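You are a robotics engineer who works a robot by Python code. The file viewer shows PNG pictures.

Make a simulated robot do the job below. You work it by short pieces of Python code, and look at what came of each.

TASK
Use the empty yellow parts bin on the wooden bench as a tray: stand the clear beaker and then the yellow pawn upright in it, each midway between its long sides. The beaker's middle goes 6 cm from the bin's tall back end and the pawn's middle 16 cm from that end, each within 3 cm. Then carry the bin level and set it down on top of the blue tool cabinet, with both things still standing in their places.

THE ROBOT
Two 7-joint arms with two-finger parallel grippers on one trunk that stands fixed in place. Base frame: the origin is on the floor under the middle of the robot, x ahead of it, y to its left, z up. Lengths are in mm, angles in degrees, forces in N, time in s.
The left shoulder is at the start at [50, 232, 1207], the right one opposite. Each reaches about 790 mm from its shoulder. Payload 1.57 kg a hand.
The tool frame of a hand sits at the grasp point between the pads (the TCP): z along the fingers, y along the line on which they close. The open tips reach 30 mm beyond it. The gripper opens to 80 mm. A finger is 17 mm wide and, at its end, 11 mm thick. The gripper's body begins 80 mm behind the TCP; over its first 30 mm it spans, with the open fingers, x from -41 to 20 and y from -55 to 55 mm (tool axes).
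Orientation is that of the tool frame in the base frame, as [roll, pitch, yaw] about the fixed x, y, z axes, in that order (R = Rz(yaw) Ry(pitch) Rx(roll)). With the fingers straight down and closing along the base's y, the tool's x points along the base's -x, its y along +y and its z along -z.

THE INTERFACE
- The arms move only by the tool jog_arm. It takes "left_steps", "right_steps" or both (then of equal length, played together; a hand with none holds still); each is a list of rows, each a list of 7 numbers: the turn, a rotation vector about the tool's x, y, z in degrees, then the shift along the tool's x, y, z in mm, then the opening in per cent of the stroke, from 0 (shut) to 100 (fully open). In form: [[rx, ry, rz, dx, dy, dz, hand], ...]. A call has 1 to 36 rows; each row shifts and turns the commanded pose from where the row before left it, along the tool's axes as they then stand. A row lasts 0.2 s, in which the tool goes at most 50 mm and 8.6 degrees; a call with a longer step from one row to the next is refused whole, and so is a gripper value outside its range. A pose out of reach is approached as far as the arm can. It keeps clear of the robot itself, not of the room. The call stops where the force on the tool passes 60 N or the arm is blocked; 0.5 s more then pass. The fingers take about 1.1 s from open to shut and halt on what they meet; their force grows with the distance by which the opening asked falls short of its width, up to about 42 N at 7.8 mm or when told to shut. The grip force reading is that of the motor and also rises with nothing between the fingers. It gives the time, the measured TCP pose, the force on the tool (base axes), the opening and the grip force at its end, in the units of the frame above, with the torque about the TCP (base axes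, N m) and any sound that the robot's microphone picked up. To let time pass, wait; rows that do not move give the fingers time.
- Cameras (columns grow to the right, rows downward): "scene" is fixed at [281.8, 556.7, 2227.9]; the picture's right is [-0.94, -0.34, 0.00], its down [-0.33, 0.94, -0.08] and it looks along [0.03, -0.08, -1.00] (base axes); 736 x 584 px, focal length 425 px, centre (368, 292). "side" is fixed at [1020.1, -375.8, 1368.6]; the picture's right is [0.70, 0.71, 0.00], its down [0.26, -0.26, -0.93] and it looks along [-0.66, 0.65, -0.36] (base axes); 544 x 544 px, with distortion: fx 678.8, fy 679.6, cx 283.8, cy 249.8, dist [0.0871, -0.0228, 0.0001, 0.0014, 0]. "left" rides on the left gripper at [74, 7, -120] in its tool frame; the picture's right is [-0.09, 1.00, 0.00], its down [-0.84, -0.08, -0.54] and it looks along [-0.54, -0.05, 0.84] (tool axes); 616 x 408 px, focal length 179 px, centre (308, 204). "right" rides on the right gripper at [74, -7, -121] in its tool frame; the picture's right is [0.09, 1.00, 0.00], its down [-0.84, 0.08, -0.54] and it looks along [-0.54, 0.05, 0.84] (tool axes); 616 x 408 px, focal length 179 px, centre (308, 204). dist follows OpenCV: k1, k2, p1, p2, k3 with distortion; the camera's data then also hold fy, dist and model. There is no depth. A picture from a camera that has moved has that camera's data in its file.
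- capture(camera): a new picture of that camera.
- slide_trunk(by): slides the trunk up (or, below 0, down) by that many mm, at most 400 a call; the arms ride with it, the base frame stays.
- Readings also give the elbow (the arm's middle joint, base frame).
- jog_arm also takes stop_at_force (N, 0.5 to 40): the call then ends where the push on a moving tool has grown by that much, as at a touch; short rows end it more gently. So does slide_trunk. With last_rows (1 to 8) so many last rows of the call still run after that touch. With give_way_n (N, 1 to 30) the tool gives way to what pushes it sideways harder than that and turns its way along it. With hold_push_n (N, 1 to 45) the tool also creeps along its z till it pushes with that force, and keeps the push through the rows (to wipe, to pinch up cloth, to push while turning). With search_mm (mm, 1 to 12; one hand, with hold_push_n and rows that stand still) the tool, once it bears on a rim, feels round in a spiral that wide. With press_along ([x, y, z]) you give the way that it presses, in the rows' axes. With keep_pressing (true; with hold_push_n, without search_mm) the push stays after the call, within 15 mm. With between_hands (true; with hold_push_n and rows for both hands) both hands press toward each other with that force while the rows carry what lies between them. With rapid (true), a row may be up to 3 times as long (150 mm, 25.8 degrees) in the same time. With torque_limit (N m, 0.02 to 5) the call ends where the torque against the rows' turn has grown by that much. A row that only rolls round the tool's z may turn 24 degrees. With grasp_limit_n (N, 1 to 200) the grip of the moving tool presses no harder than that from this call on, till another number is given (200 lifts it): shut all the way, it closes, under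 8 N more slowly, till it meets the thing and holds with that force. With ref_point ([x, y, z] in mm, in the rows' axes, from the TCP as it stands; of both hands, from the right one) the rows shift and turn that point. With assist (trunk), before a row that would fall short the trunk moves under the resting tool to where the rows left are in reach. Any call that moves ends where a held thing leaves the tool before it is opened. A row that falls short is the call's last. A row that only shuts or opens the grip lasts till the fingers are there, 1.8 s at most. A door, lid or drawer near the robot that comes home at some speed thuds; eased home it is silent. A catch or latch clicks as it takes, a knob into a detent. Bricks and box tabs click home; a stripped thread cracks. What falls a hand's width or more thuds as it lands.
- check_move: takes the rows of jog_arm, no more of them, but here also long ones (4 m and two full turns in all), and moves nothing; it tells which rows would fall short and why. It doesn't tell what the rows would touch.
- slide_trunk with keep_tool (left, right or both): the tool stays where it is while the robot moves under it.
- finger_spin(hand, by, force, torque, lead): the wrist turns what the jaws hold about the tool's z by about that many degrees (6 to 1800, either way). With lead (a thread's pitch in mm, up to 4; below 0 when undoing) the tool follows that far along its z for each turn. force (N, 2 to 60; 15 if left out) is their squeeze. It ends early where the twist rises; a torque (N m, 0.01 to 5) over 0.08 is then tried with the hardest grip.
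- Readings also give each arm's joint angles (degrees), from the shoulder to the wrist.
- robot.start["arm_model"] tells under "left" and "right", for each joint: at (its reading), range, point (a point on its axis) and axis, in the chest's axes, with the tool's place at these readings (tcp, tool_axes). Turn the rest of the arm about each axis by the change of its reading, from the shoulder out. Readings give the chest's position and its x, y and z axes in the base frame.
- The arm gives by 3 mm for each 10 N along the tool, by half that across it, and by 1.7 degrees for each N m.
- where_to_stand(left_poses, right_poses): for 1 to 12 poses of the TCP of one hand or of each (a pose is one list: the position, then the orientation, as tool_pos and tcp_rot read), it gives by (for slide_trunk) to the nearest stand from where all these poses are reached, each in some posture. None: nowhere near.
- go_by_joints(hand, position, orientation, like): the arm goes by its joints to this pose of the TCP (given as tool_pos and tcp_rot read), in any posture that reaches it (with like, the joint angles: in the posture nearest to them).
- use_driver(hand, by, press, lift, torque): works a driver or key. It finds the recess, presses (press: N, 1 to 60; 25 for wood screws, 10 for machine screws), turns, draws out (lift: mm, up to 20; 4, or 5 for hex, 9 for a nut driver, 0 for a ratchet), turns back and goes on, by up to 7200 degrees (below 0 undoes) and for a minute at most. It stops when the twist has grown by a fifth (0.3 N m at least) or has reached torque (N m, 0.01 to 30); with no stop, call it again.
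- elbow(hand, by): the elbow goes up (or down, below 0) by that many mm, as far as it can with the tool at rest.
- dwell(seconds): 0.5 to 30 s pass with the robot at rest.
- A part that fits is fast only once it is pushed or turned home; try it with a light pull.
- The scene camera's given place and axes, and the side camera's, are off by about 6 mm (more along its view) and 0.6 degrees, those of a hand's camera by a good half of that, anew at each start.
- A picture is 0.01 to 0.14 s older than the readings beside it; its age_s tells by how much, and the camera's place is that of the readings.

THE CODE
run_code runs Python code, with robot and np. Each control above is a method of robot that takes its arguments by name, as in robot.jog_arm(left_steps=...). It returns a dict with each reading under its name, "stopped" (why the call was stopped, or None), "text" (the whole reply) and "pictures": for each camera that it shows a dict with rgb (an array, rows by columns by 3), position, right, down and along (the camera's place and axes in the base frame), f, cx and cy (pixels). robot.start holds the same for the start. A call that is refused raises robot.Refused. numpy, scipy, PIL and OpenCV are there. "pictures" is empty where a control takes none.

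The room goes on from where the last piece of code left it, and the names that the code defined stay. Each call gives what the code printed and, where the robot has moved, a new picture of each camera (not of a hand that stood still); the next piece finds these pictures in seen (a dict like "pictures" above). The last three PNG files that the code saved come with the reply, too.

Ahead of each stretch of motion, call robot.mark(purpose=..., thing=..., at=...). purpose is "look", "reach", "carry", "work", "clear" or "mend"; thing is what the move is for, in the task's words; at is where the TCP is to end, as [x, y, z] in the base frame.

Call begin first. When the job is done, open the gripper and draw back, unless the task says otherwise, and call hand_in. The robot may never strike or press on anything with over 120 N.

Request:
begin()

```text
The code runs in /workdir/runs/start0.
time_s: 0.0
left_tool_pos: [221.1, 267.9, 1238.1]
left_tcp_rot: [-180.0, 0.0, -179.9]
left_contact_force: [-0.3, -0.2, -0.9]
left_moment: [0.01, -0.02, 0.0]
left_opening: 79.8
left_finger_force: 0.0
left_joint angles: [13.9, 125.9, 31.2, 126.1, -33.7, 99.2, -132.9]
left_elbow: [23.7, 463.9, 1383.2]
right_tool_pos: [346.2, -6.8, 1212.9]
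right_tcp_rot: [179.9, -0.1, -179.9]
right_contact_force: [0.1, 0.1, -0.7]
right_moment: [-0.03, 0.02, 0.01]
right_opening: 80.0
right_finger_force: 0.1
right_joint angles: [116.2, 12.8, -78.2, 92.3, -62.8, 105.2, -94.1]
right_elbow: [312.6, -279.4, 1340.9]
trunk travel left (down, up): [-375.0, 68.0]
chest position: [0.2, 0.2, 1207.0]
chest axes: [[1.0, 0.0, 0.0], [0.0, 1.0, 0.0], [0.0, 0.0, 1.0]]
at 0 s; pictures: scene, right, left, side
```

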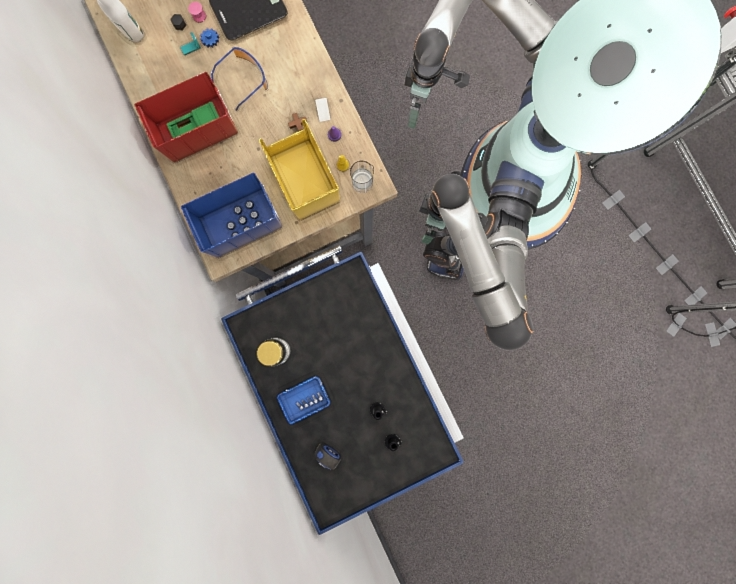

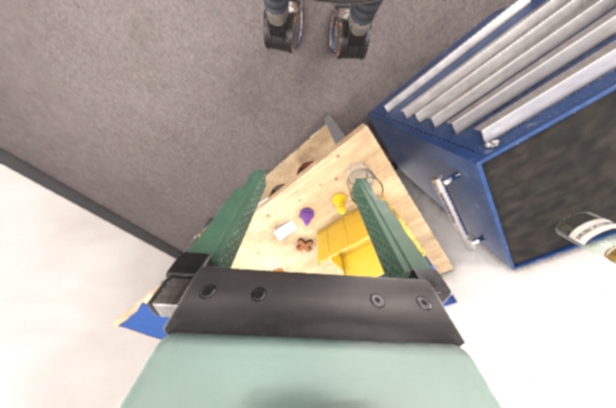

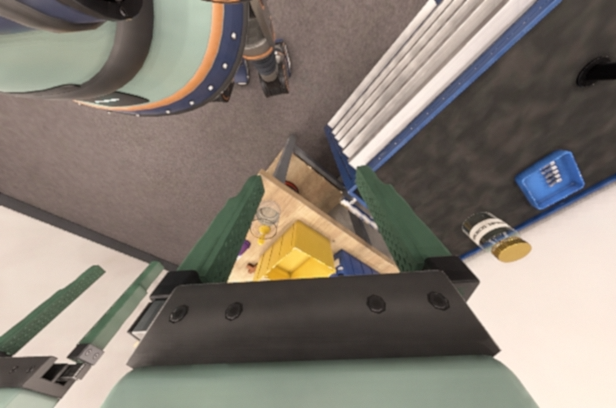

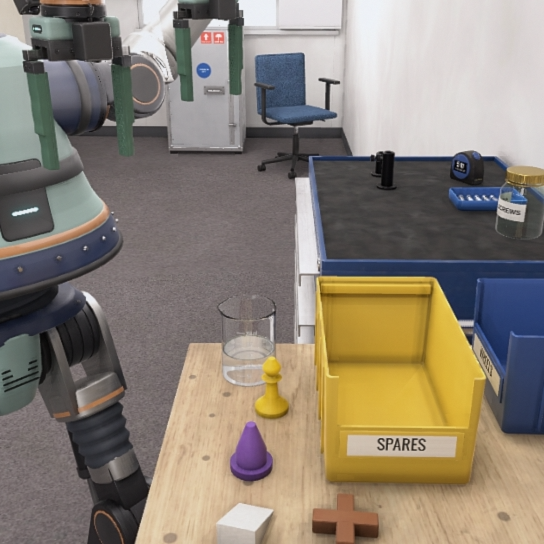

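```python
import numpy as np, cv2
from PIL import Image
S=robot.start
print(S.keys())
for k,p in S['pictures'].items():
    print(k,{a:(b if a!='rgb' else b.shape) for a,b in p.items()})
print(S['arm_model'])
P0=S['pictures']
def crop(p,box,s,name,grid=None):
    im=Image.fromarray(p['rgb'] if isinstance(p,dict) else p).crop(box)
    im=im.resize((im.width*s,im.height*s),Image.BICUBIC)
    if grid:
        from PIL import ImageDraw
        d=ImageDraw.Draw(im)
        for x in range((box[0]//grid+1)*grid,box[2],grid):
            d.line([((x-box[0]+.5)*s,0),((x-box[0]+.5)*s,8)],fill=(255,0,0)); d.text(((x-box[0]+.5)*s+2,8),str(x),fill=(255,0,0))
        for y in range((box[1]//grid+1)*grid,box[3],grid):
            d.line([(0,(y-box[1]+.5)*s),(8,(y-box[1]+.5)*s)],fill=(255,0,0)); d.text((10,(y-box[1]+.5)*s-4),str(y),fill=(255,0,0))
    im.save(name)
crop(P0['scene'],(245,100,405,240),7,'a.png',10)
crop(P0['side'],(190,255,510,510),4,'b.png',10)
crop(P0['scene'],(200,230,480,550),4,'c.png',20)
```

```text
dict_keys(['stopped', 'text', 'time_s', 'left_tool_pos', 'left_tcp_rot', 'left_contact_force', 'left_moment', 'left_opening', 'left_finger_force', 'left_joint angles', 'left_elbow', 'right_tool_pos', 'right_tcp_rot', 'right_contact_force', 'right_moment', 'right_opening', 'right_finger_force', 'right_joint angles', 'right_elbow', 'trunk travel left (down, up)', 'chest position', 'chest axes', 'pictures', 'arm_model'])
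scene {'position': array([ 281.8,  556.7, 2227.9]), 'right': array([-0.9421, -0.3354,  0.    ]), 'down': array([-0.3342,  0.9388, -0.0838]), 'along': array([ 0.0281, -0.0789, -0.9965]), 'f': 425.1, 'cx': 368.0, 'cy': 292.0, 'age_s': 0.086, 'rgb': (584, 736, 3)}
right {'position': array([ 273. ,  -13.2, 1334.8]), 'right': array([-0.0926,  0.9957,  0.001 ]), 'down': array([0.8367, 0.0773, 0.5421]), 'along': array([ 0.5397,  0.051 , -0.8403]), 'f': 179.3, 'cx': 308.0, 'cy': 204.0, 'age_s': 0.016, 'rgb': (408, 616, 3)}
left {'position': array([ 147.2,  274.9, 1359.3]), 'right': array([ 0.0888,  0.996 , -0.0012]), 'down': array([ 0.8369, -0.074 ,  0.5424]), 'along': array([ 0.5401, -0.0491, -0.8401]), 'f': 179.3, 'cx': 308.0, 'cy': 204.0, 'age_s': 0.026, 'rgb': (408, 616, 3)}
side {'position': array([1020.1, -375.8, 1368.6]), 'right': array([0.7012, 0.7129, 0.    ]), 'down': array([ 0.2602, -0.2559, -0.931 ]), 'along': array([-0.6638,  0.6529, -0.365 ]), 'f': 678.8, 'cx': 283.8, 'cy': 249.8, 'fy': 679.6, 'dist': array([ 0.0871, -0.0228,  0.0001,  0.0014,  0.    ]), 'model': 'radial', 'age_s': 0.103, 'rgb': (544, 544, 3)}
{'left': {'at': [13.88, 125.87, 31.2, 126.06, -33.74, 99.18, -132.86], 'range': [[-66.0, 170.0], [-23.0, 147.0], [-147.0, 147.0], [2.0, 144.0], [-164.0, 164.0], [-115.0, 115.0], [-172.0, 172.0]], 'point': [[50.0, 167.7, 0.0], [50.0, 232.1, 0.0], [37.6, 303.7, 50.3], [23.2, 464.7, 179.8], [90.9, 408.3, 210.8], [221.2, 268.3, 241.9], [221.2, 268.3, 186.9]], 'axis': [[0.0, -1.0, 0.0], [0.9708, 0.0, 0.2399], [0.1406, -0.8104, -0.5688], [0.6692, 0.5012, -0.5487], [-0.6726, 0.7223, -0.1605], [0.7319, 0.6814, -0.0005], [-0.0004, 0.0011, 1.0]], 'slides': [False, False, False, False, False, False, False], 'tcp': [221.3, 268.1, 31.9], 'tool_axes': [[-1.0, -0.0017, -0.0004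], [-0.0017, 1.0, -0.0011], [0.0004, -0.0011, -1.0]]}, 'right': {'at': [116.22, 12.82, -78.17, 92.27, -62.78, 105.15, -94.11], 'range': [[-66.0, 170.0], [-23.0, 147.0], [-147.0, 147.0], [2.0, 144.0], [-164.0, 164.0], [-115.0, 115.0], [-172.0, 172.0]], 'point': [[50.0, -167.7, 0.0], [50.0, -232.1, 0.0], [127.3, -251.7, 38.1], [309.7, -278.3, 132.5], [333.6, -194.2, 165.2], [347.1, -7.7, 216.1], [347.1, -7.7, 161.1]], 'axis': [[0.0, -1.0, 0.0], [0.4418, 0.0, -0.8971], [0.8748, -0.2218, 0.4308], [-0.4732, -0.1998, 0.858], [0.0696, 0.9624, 0.2625], [-0.9974, 0.0721, -0.0001], [0.0002, 0.0011, -1.0]], 'slides': [False, False, False, False, False, False, False], 'tcp': [347.1, -7.5, 6.1], 'tool_axes': [[-1.0, 0.0005, -0.0002], [0.0005, 1.0, 0.0011], [0.0002, 0.0011, -1.0]]}}
at 0 s; pictures: a.png, b.png, c.png
```

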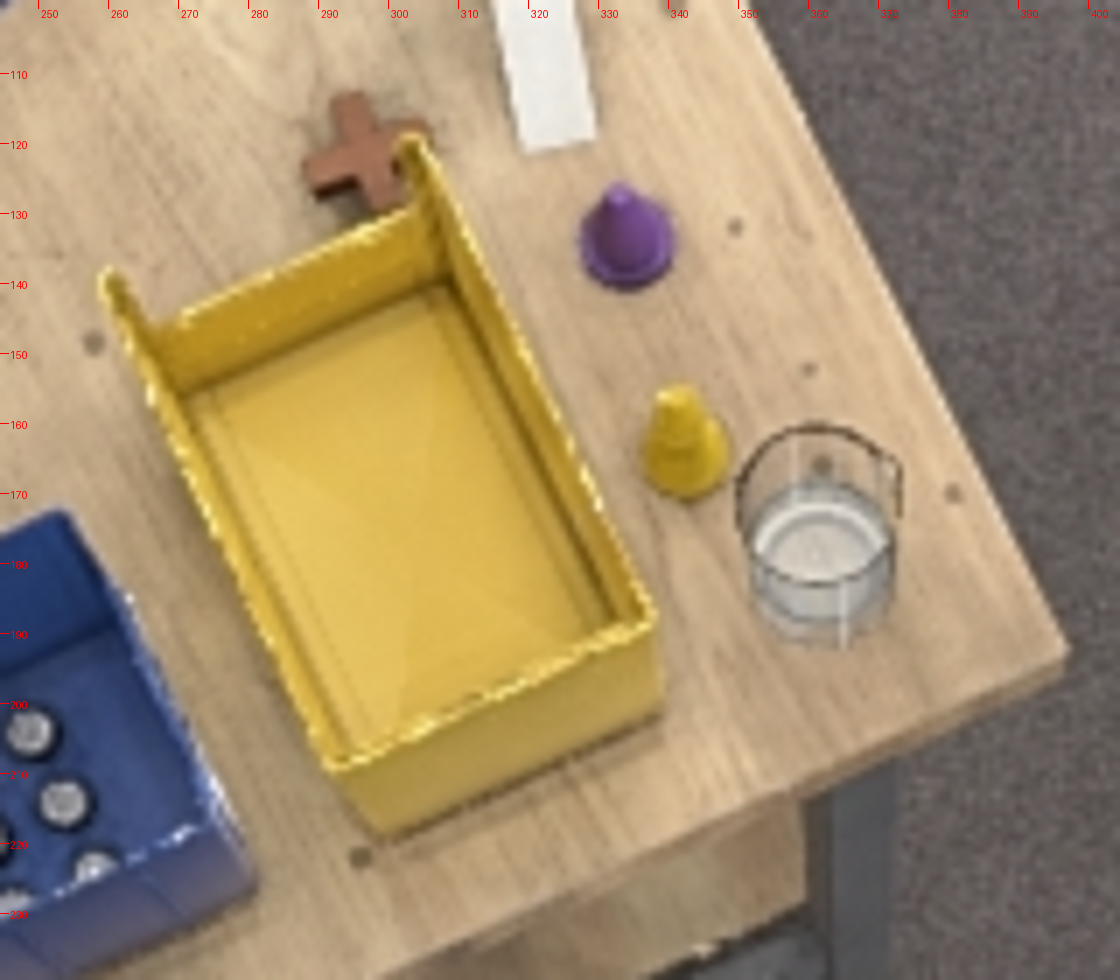

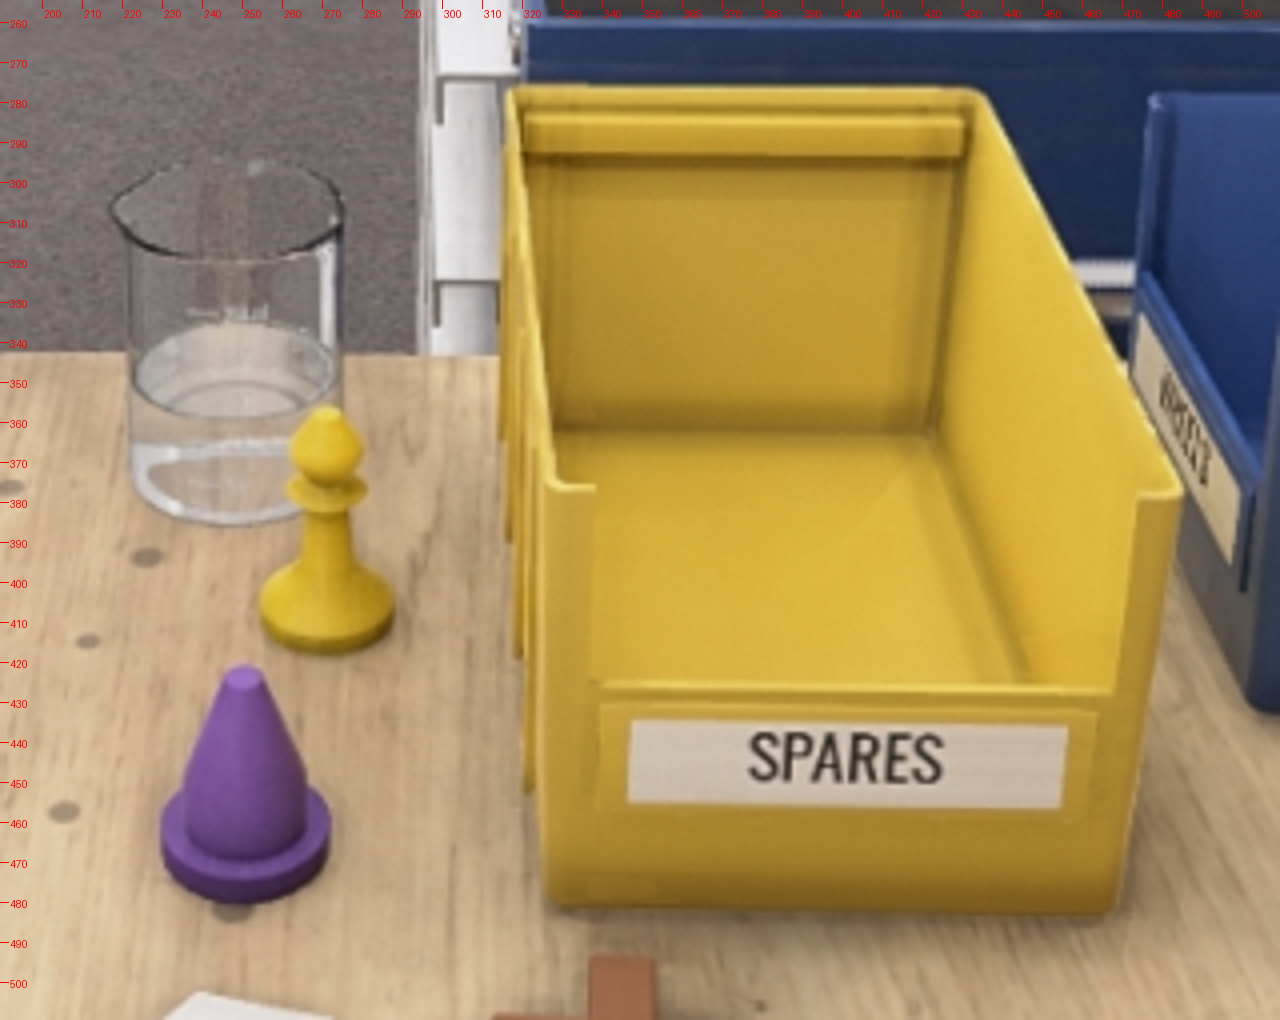

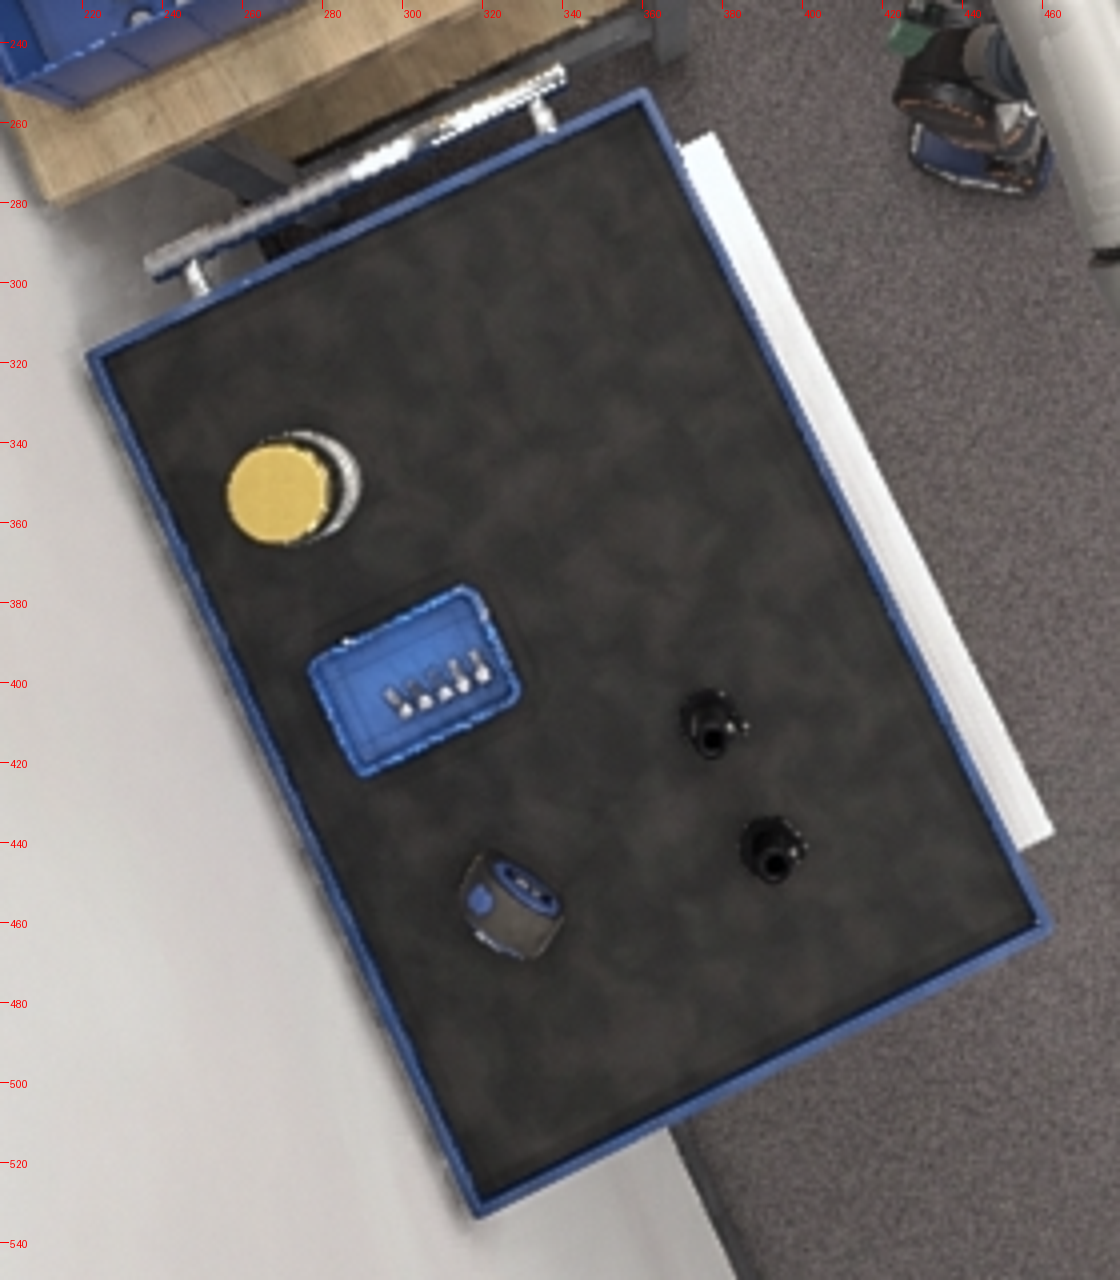

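```python
def ray(p,u,v):
    if 'dist' in p:
        K=np.array([[p['f'],0,p['cx']],[0,p['fy'],p['cy']],[0,0,1]])
        x,y=cv2.undistortPoints(np.array([[[u,v]]],float),K,np.array(p['dist']))[0,0]
    else:
        x,y=(u-p['cx'])/p['f'],(v-p['cy'])/p['f']
    d=x*np.array(p['right'])+y*np.array(p['down'])+np.array(p['along'])
    return np.array(p['position'],float),d/np.linalg.norm(d)
def proj(p,X):
    d=np.array(X,float)-p['position']
    x,y,z=d@p['right'],d@p['down'],d@p['along']
    x=x/z;y=y/z
    if 'dist' in p:
        k1,k2,p1,p2,k3=p['dist'];r2=x*x+y*y;c=1+k1*r2+k2*r2**2+k3*r2**3
        x,y=x*c+2*p1*x*y+p2*(r2+2*x*x),y*c+p1*(r2+2*y*y)+2*p2*x*y
        return np.stack([p['cx']+p['f']*x,p['cy']+p['fy']*y],-1)
    return np.stack([p['cx']+p['f']*x,p['cy']+p['f']*y],-1)
def tri(obs):
    A=np.zeros((3,3));b=np.zeros(3)
    for p,u,v in obs:
        o,d=ray(p,u,v);M=np.eye(3)-np.outer(d,d);A+=M;b+=M@o
    X=np.linalg.solve(A,b)
    return X.round(1),[ (proj(p,X)-[u,v]).round(1) for p,u,v in obs]
def onz(p,u,v,z):
    o,d=ray(p,u,v);return (o+d*(z-o[2])/d[2]).round(1)
sc,sd,L0,R0=P0['scene'],P0['side'],P0['left'],P0['right']
feat={
'bench corner':[(sc,397.3,192.5),(sd,188.5,342.5)],
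'bin back near top':[(sc,338,187.5),(sd,316.5,276.5)],
'bin back far top':[(sc,291.5,209.5),(sd,435,277)],
'bin front near top':[(sc,304,118.5),(sd,327,376)],
'bin front far top':[(sc,259,138),(sd,484.5,377.5)],
'purple top':[(sc,333,127.5),(sd,250.3,423.5)],
'pawn top':[(sc,341,156),(sd,271.3,357)],
'beaker rim':[(sc,361.3,171.7),(sd,248,306)],
'cab corner near':[(sc,361.5,251.5),(sd,320.5,259)],
'cab corner 2':[(sc,462.5,461.5),(sd,308.5,156.5)],
'knot1':[(sc,349.7,132),(sd,205.5,457.3)],
'knot2':[(sc,360.2,152.3),(sd,211.3,414.5)],
'knot3':[(sc,362,166),(sd,226,393.5)],
'knot4':[(sc,380.8,170),(sd,192,376)],
}
for k,o in feat.items(): print(k,*tri(o))
crop(R0,(250,110,470,290),5,'a.png',10)
crop(L0,(220,130,420,290),5,'b.png',10)
crop(sd,(290,130,544,290),5,'c.png',10)
```

```text
bench corner [335.4 117.2 902.8] [array([ 1.1, -0.6]), array([2.8, 0.5])]
bin back near top [ 496.4  202.2 1027.2] [array([ 1.2, -0.5]), array([3.1, 0.3])]
bin back far top [ 599.7  308.3 1026.8] [array([ 1.5, -0.3]), array([ 3.6, -0.1])]
bin front near top [ 660.7   40.3 1027.2] [array([ 1.4, -0.5]), array([4.7, 0.4])]
bin front far top [ 763.4  141.5 1028.5] [array([ 1.3, -0.2]), array([ 4.4, -0. ])]
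purple top [589.2   6.4 955.2] [array([ 1.2, -0.6]), array([4.1, 0.5])]
pawn top [531.3  90.5 972.6] [array([ 1.2, -0.5]), array([3.4, 0.4])]
beaker rim [453.2 124.9 997.6] [array([ 1.1, -0.6]), array([2.9, 0.4])]
cab corner near [372.7 346.6 973.5] [array([ 1.4, -0.5]), array([2.9, 0.2])]
cab corner 2 [-105.8  823.4  970.4] [array([ 1.5, -0.6]), array([1.9, 0.2])]
knot1 [546.  -19.3 904.5] [array([ 1. , -0.6]), array([3.6, 0.4])]
knot2 [491.2  32.7 904.1] [array([ 1.1, -0.6]), array([3.5, 0.5])]
knot3 [470.1  73.  903.7] [array([ 1.3, -0.7]), array([3.7, 0.5])]
knot4 [409.7  66.2 904.5] [array([ 0.9, -0.5]), array([2.7, 0.4])]
at 0 s; pictures: a.png, b.png, c.png
```

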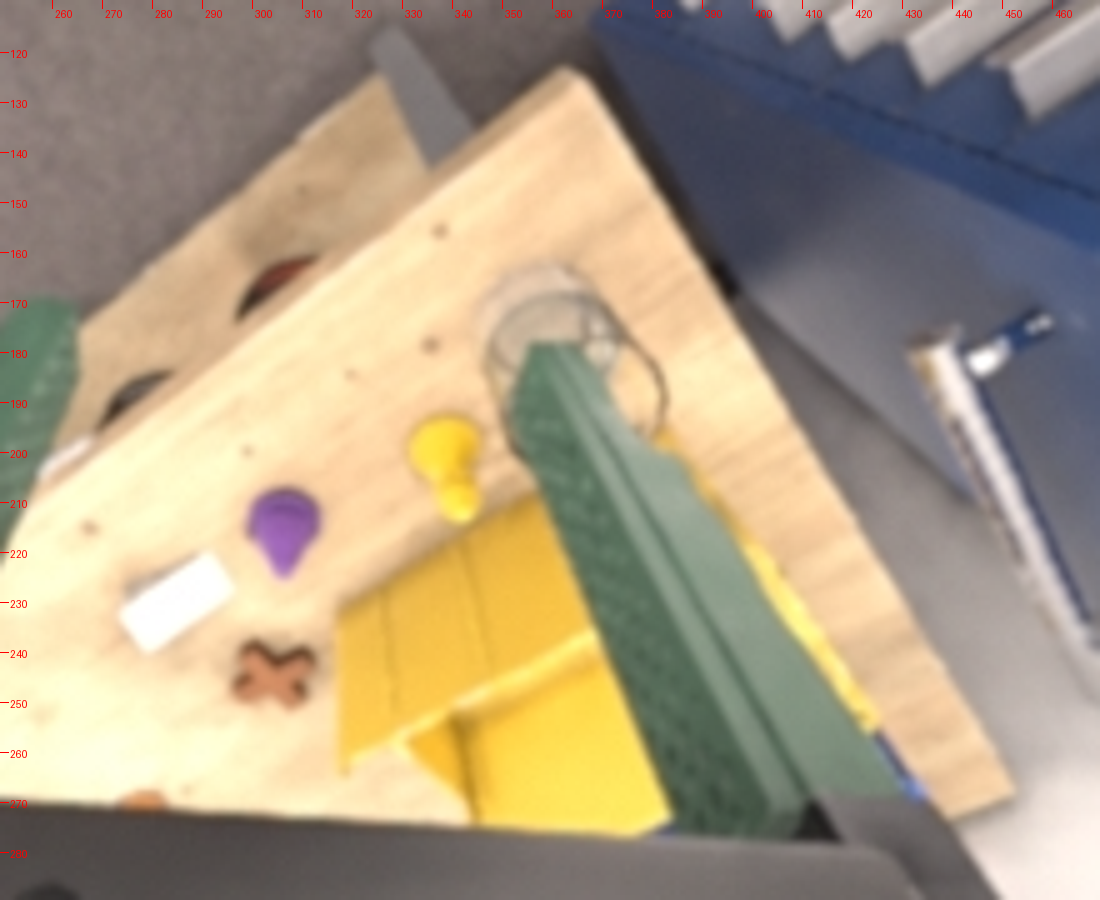

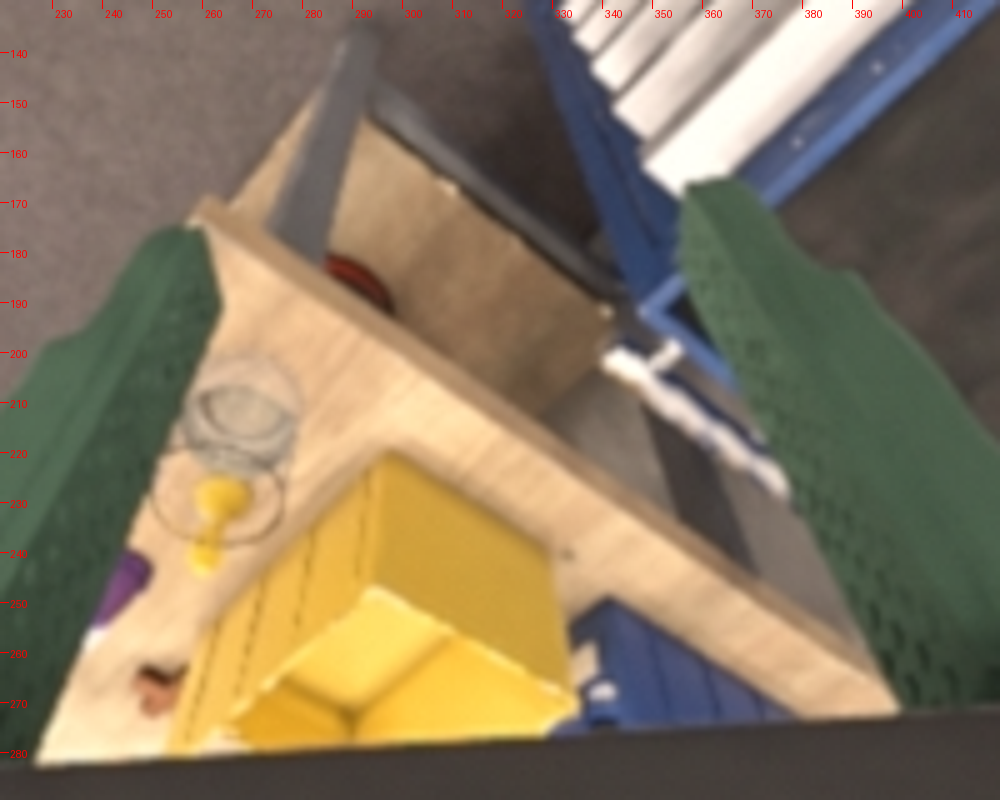

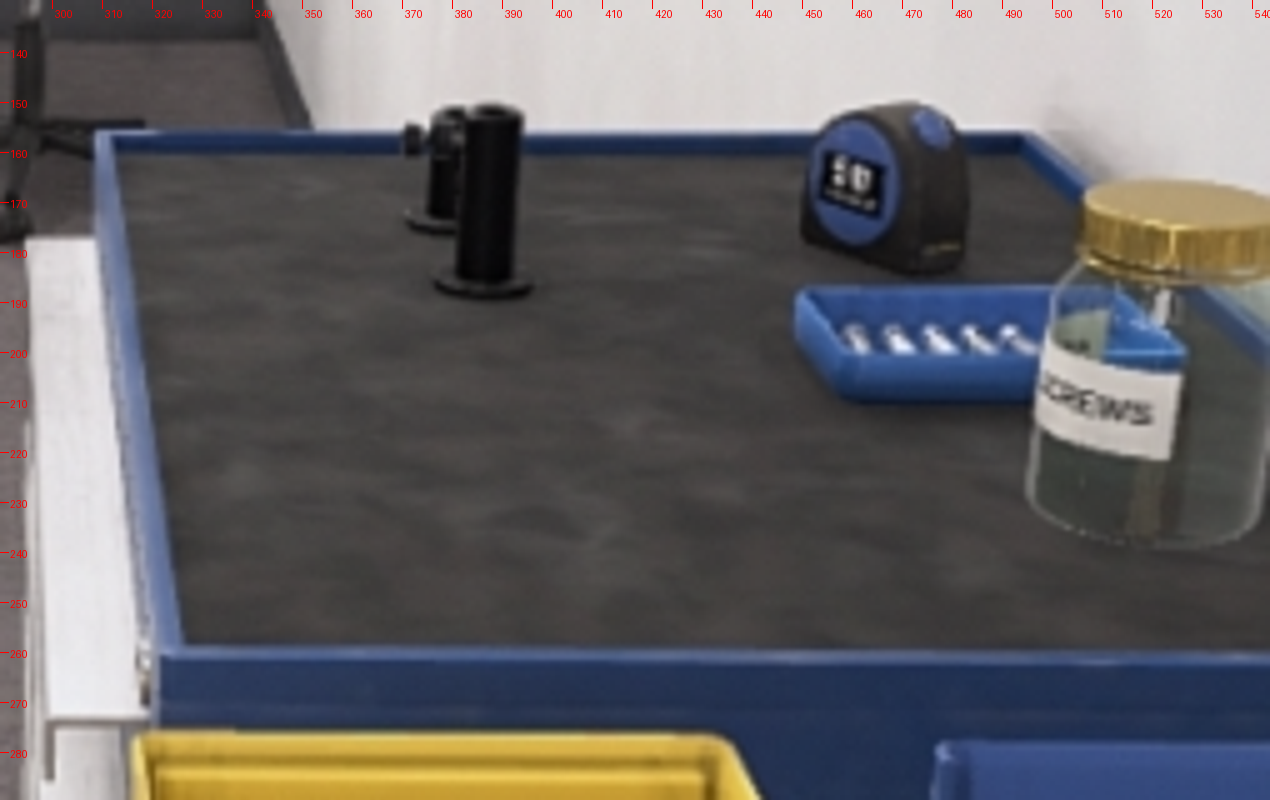

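```python
from scipy.spatial.transform import Rotation as Rot
from scipy.optimize import least_squares
def adj(p,q):
    # q: dpos (cam axes), drot (cam axes, deg)
    R=np.stack([p['right'],p['down'],p['along']],1).astype(float)
    U,_,Vt=np.linalg.svd(R);R=U@Vt
    R2=R@Rot.from_rotvec(np.radians(q[3:6])).as_matrix()
    o=dict(p);o['position']=np.array(p['position'])+R@q[:3];o['right'],o['down'],o['along']=R2.T
    return o
pics={'sc':(sc,'scene'),'sd':(sd,'side'),'L0':(L0,'left'),'R0':(R0,'right')}
F={
'bench corner':dict(sc=(397.3,192.5),sd=(188.5,342.5),R0=(366.5,126)),
'bin bn':dict(sc=(338,187.5),sd=(316.5,276.5),L0=(294.3,247.5)),
'bin bf':dict(sc=(291.5,209.5),sd=(435,277),L0=(335,270)),
'bin fn':dict(sc=(304,118.5),sd=(327,376),R0=(318,264.5)),
'bin ff':dict(sc=(259,138),sd=(484.5,377.5)),
'purple top':dict(sc=(333,127.5),sd=(250.3,423.5),R0=(306.3,223.3)),
'pawn head':dict(sc=(341,157.3),sd=(271.3,366.5),R0=(341.3,209.5),L0=(260.3,240.3)),
'beaker rim':dict(sc=(361.3,171.7),sd=(248,306),L0=(263.2,228.3)),
'cab1':dict(sc=(361.5,251.5),sd=(320.5,259),L0=(347.3,192),R0=(478,161)),
'cab2':dict(sc=(462.5,461.5),sd=(308.5,156.5)),
'cab3':dict(sc=(319,533.5),sd=(496,155.7)),
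'knot1':dict(sc=(349.7,132),sd=(205.5,457.3),R0=(299.2,199.8)),
'knot2':dict(sc=(360.2,152.3),sd=(211.3,414.5),R0=(319.8,184.5)),
'knot3':dict(sc=(362,166),sd=(226,393.5),R0=(335.7,178.5)),
'knot4':dict(sc=(380.8,170),sd=(192,376),R0=(337.5,155.7)),
'knot5':dict(sc=(296,222),L0=(333,240.2)),
}
F['cab1'].pop('R0')
camn=['scene','side','left','right']
def BA(F,pics,flat=()):
    names=list(F)
    X0=np.array([tri([(pics[c][0],*uv) for c,uv in F[n].items()])[0] for n in names])
    def res(x):
        Q=dict(zip(camn,x[:24].reshape(4,6)));X=x[24:].reshape(-1,3);r=[]
        A={c:adj(p,Q[k]) for c,(p,k) in pics.items()}
        for n,Xi in zip(names,X):
            for c,uv in F[n].items(): r+=list((proj(A[c],Xi)-uv)/0.6)
        for k in camn:
            s=1 if k in('scene','side') else .6
            r+=list(Q[k]/(s*np.array([3,3,5,.35,.35,.35])))
        for g in flat:
            z=np.array([X[names.index(n),2] for n in g]);r+=list((z-z.mean())/0.7)
        return np.array(r)
    o=least_squares(res,np.r_[np.zeros(24),X0.ravel()],loss='soft_l1')
    Q=dict(zip(camn,o.x[:24].reshape(4,6)));X=dict(zip(names,o.x[24:].reshape(-1,3)))
    A={c:adj(p,Q[k]) for c,(p,k) in pics.items()}
    for k in camn: print(k,Q[k].round(2))
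    for n in names: print(n,X[n].round(1),{c:(proj(A[c],X[n])-uv).round(1).tolist() for c,uv in F[n].items()})
    return Q,X,A
flat=[['bench corner','knot1','knot2','knot3','knot4','knot5'],['bin bn','bin bf','bin fn','bin ff'],['cab1','cab2','cab3']]
Q,X,A=BA(F,pics,flat)
```

```text
scene [ 0.4   0.43 -0.5  -0.21  0.25  0.13]
side [ 1.35 -0.05  2.25  0.12  0.17 -0.01]
left [ 0.08  0.08  0.96 -0.05  0.02 -0.02]
right [-0.67 -0.07 -1.06  0.01 -0.04  0.01]
bench corner [330.1 122.7 902.2] {'sc': [-0.2, -0.2], 'sd': [0.3, -0.1], 'R0': [-0.3, -0.5]}
bin bn [ 491.7  207.4 1026.5] {'sc': [-0.1, 0.1], 'sd': [0.1, 0.0], 'L0': [-0.3, -0.5]}
bin bf [ 595.6  312.9 1026.2] {'sc': [0.0, 0.1], 'sd': [0.0, -0.1], 'L0': [-0.1, 0.1]}
bin fn [ 655.6   44.6 1026. ] {'sc': [0.1, -0.3], 'sd': [0.3, -0.4], 'R0': [-1.3, -0.5]}
bin ff [ 759.4  146.2 1026.5] {'sc': [-0.4, 0.3], 'sd': [-0.1, 0.1]}
purple top [582.9  11.3 952.6] {'sc': [0.2, 0.1], 'sd': [-0.1, 0.1], 'R0': [0.4, 0.5]}
pawn head [525.5  95.4 958.5] {'sc': [0.3, 0.3], 'sd': [-0.2, 0.1], 'R0': [0.1, 0.7], 'L0': [0.3, 0.2]}
beaker rim [447.6 130.1 996.6] {'sc': [0.0, 0.1], 'sd': [-0.2, 0.0], 'L0': [0.3, 0.3]}
cab1 [368.5 351.5 973.7] {'sc': [0.1, -0.2], 'sd': [0.2, 0.1], 'L0': [-0.0, -0.3]}
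cab2 [-108.9  829.7  973.4] {'sc': [0.1, -0.1], 'sd': [0.2, -0.3]}
cab3 [ 213.3 1153.5  973.6] {'sc': [-0.4, 0.1], 'sd': [-0.3, 0.1]}
knot1 [539.8 -14.3 902. ] {'sc': [-0.0, -0.0], 'sd': [-0.0, -0.1], 'R0': [-0.1, 0.2]}
knot2 [485.2  37.7 902.2] {'sc': [0.0, -0.1], 'sd': [0.1, -0.0], 'R0': [-0.0, -0.2]}
knot3 [464.2  77.6 902.2] {'sc': [0.2, -0.3], 'sd': [0.1, 0.0], 'R0': [0.1, -0.1]}
knot4 [403.7  71.7 902.4] {'sc': [-0.1, 0.1], 'sd': [-0.2, 0.3], 'R0': [0.3, -0.0]}
knot5 [600.2 321.3 902.2] {'sc': [0.1, 0.2], 'L0': [-0.2, 0.3]}
at 0 s; pictures: none, as the robot has not moved
```

```python
from PIL import ImageDraw
def overlay(p,box,s,curves,name):
    im=Image.fromarray(p['rgb']).crop(box);im=im.resize((im.width*s,im.height*s),Image.BICUBIC)
    d=ImageDraw.Draw(im)
    for c in curves:
        uv=(proj(p,np.array(c))-box[:2]+.5)*s
        d.line([tuple(x) for x in uv],fill=(255,0,0),width=1)
    im.save(name)
def circ(c,r,z):
    t=np.linspace(0,2*np.pi,60);return np.c_[c[0]+r*np.cos(t),c[1]+r*np.sin(t),np.full(60,z)]
a_=np.array([1,-1,0])/2**.5;b_=np.array([1,1,0])/2**.5;ez=np.array([0,0,1.])
def ab(X): return np.array([X@a_,X@b_,X[2]]).round(1)
def W(a,b,z): return a*a_+b*b_+z*ez
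for n in X: print(n,ab(X[n]))
s=A['sd']
def on_a(p,u,v,a):
    o,d=ray(p,u,v);return ab(o+d*(a-o@a_)/(d@a_))
ba=ab(X['beaker rim'])[0];pa=ab(X['pawn head'])[0]
for uv in [(222,350),(275,350),(222,320),(275.3,310),(217,307),(248,347)]: print('beaker',uv,on_a(s,*uv,ba))
for uv in [(262.3,366.5),(280.3,366.5),(271.3,356),(261,376.5),(281.3,376.5),(265.5,383),(277,383),(264.5,394),(278,394),(254.3,405),(288.3,405),(254.5,409),(288,409)]: print('pawn',uv,on_a(s,*uv,pa))
print('front wall'); 
for uv in [(338,426),(467,427.5),(326,480.5),(469,482.5),(338,376.5),(474,378)]: print(uv,on_a(s,*uv,432))
print('back wall')
for uv in [(321,283),(430,283.5),(321,292.5),(430,293),(423,362.5),(375,276),(375,281)]: print(uv,on_a(s,*uv,205))
c=A['sc']
print('jar',ab(onz(c,269,352.5,1080)),'tray',[ab(onz(c,u,v,990)) for u,v in [(316,375),(330,403),(276,396)]],'posts',ab(onz(c,377,409,965)))
print('jar top',ab(tri([(c,269,352.5),(s,526,171)])[0]), 'post base',ab(tri([(c,377,409),(s,386,186)])[0]))
print('blue bin',[ab(onz(c,u,v,1026)) for u,v in [(254,172.5),(272,218),(181,207)]])
cur=[circ(X['beaker rim'],34,996.6),circ(X['beaker rim'],34,902),circ(X['beaker rim'],32,940),circ(X['pawn head'],19.5,902),circ(X['pawn head'],19.5,908)]
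overlay(s,(200,280,320,430),7,cur,'a.png');overlay(c,(325,140,385,200),14,cur,'b.png')
crop(sd,(305,265,445,400),8,'c.png',10)
```

```text
bench corner [146.7 320.1 902.2]
bin bn [ 201.   494.3 1026.5]
bin bf [ 199.9  642.4 1026.2]
bin fn [ 432.   495.1 1026. ]
bin ff [ 433.6  640.3 1026.5]
purple top [404.2 420.1 952.6]
pawn head [304.1 439.  958.5]
beaker rim [224.5 408.5 996.6]
cab1 [ 12.  509.1 973.7]
cab2 [-663.7  509.7  973.4]
cab3 [-664.8  966.5  973.6]
knot1 [391.8 371.5 902. ]
knot2 [316.5 369.7 902.2]
knot3 [273.3 383.1 902.2]
knot4 [234.7 336.2 902.4]
knot5 [197.3 651.6 902.2]
beaker (222, 350) [224.5 374.6 934.6]
beaker (275, 350) [224.5 442.1 934.8]
beaker (222, 320) [224.5 375.9 977.1]
beaker (275.3, 310) [224.5 442.6 991.2]
beaker (217, 307) [224.5 370.2 995.1]
beaker (248, 347) [224.5 407.8 939. ]
pawn (262.3, 366.5) [304.1 428.9 958.6]
pawn (280.3, 366.5) [304.1 449.6 958.7]
pawn (271.3, 356) [304.1 439.4 972.3]
pawn (261, 376.5) [304.1 427.3 945.3]
pawn (281.3, 376.5) [304.1 450.8 945.5]
pawn (265.5, 383) [304.1 432.4 936.7]
pawn (277, 383) [304.1 445.8 936.8]
pawn (264.5, 394) [304.1 431.1 921.9]
pawn (278, 394) [304.1 446.9 922. ]
pawn (254.3, 405) [304.1 419.  906.8]
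pawn (288.3, 405) [304.1 459.  907. ]
pawn (254.5, 409) [304.1 419.2 901.3]
pawn (288, 409) [304.1 458.7 901.5]
front wall
(338, 426) [432.  506.6 970.4]
(467, 427.5) [432.  629.9 970.5]
(326, 480.5) [432.  496.4 906.4]
(469, 482.5) [432.  637.4 906.5]
(338, 376.5) [ 432.   505.1 1025.2]
(474, 378) [ 432.   631.4 1025. ]
back wall
(321, 283) [ 205.   499.8 1019.5]
(430, 283.5) [ 205.   635.7 1019.5]
(321, 292.5) [ 205.   500.1 1006.4]
(430, 293) [ 205.   636.7 1006.4]
(423, 362.5) [205.  635.1 906.7]
(375, 276) [ 205.   566.9 1029.3]
(375, 281) [ 205.   567.2 1022.5]
jar [-146.1  857.7 1080. ] tray [array([-258.9,  783.3,  990. ]), array([-347.9,  780.6,  990. ]), array([-263.3,  911.7,  990. ])] posts [-425.8  668.1  965. ]
jar top [-145.7  859.6 1071.3] post base [-425.7  668.4  965.7]
blue bin [array([ 346.3,  694.7, 1026. ]), array([ 201.7,  703.4, 1026. ]), array([ 343.6,  926.2, 1026. ])]
at 0 s; pictures: a.png, b.png, c.png
```

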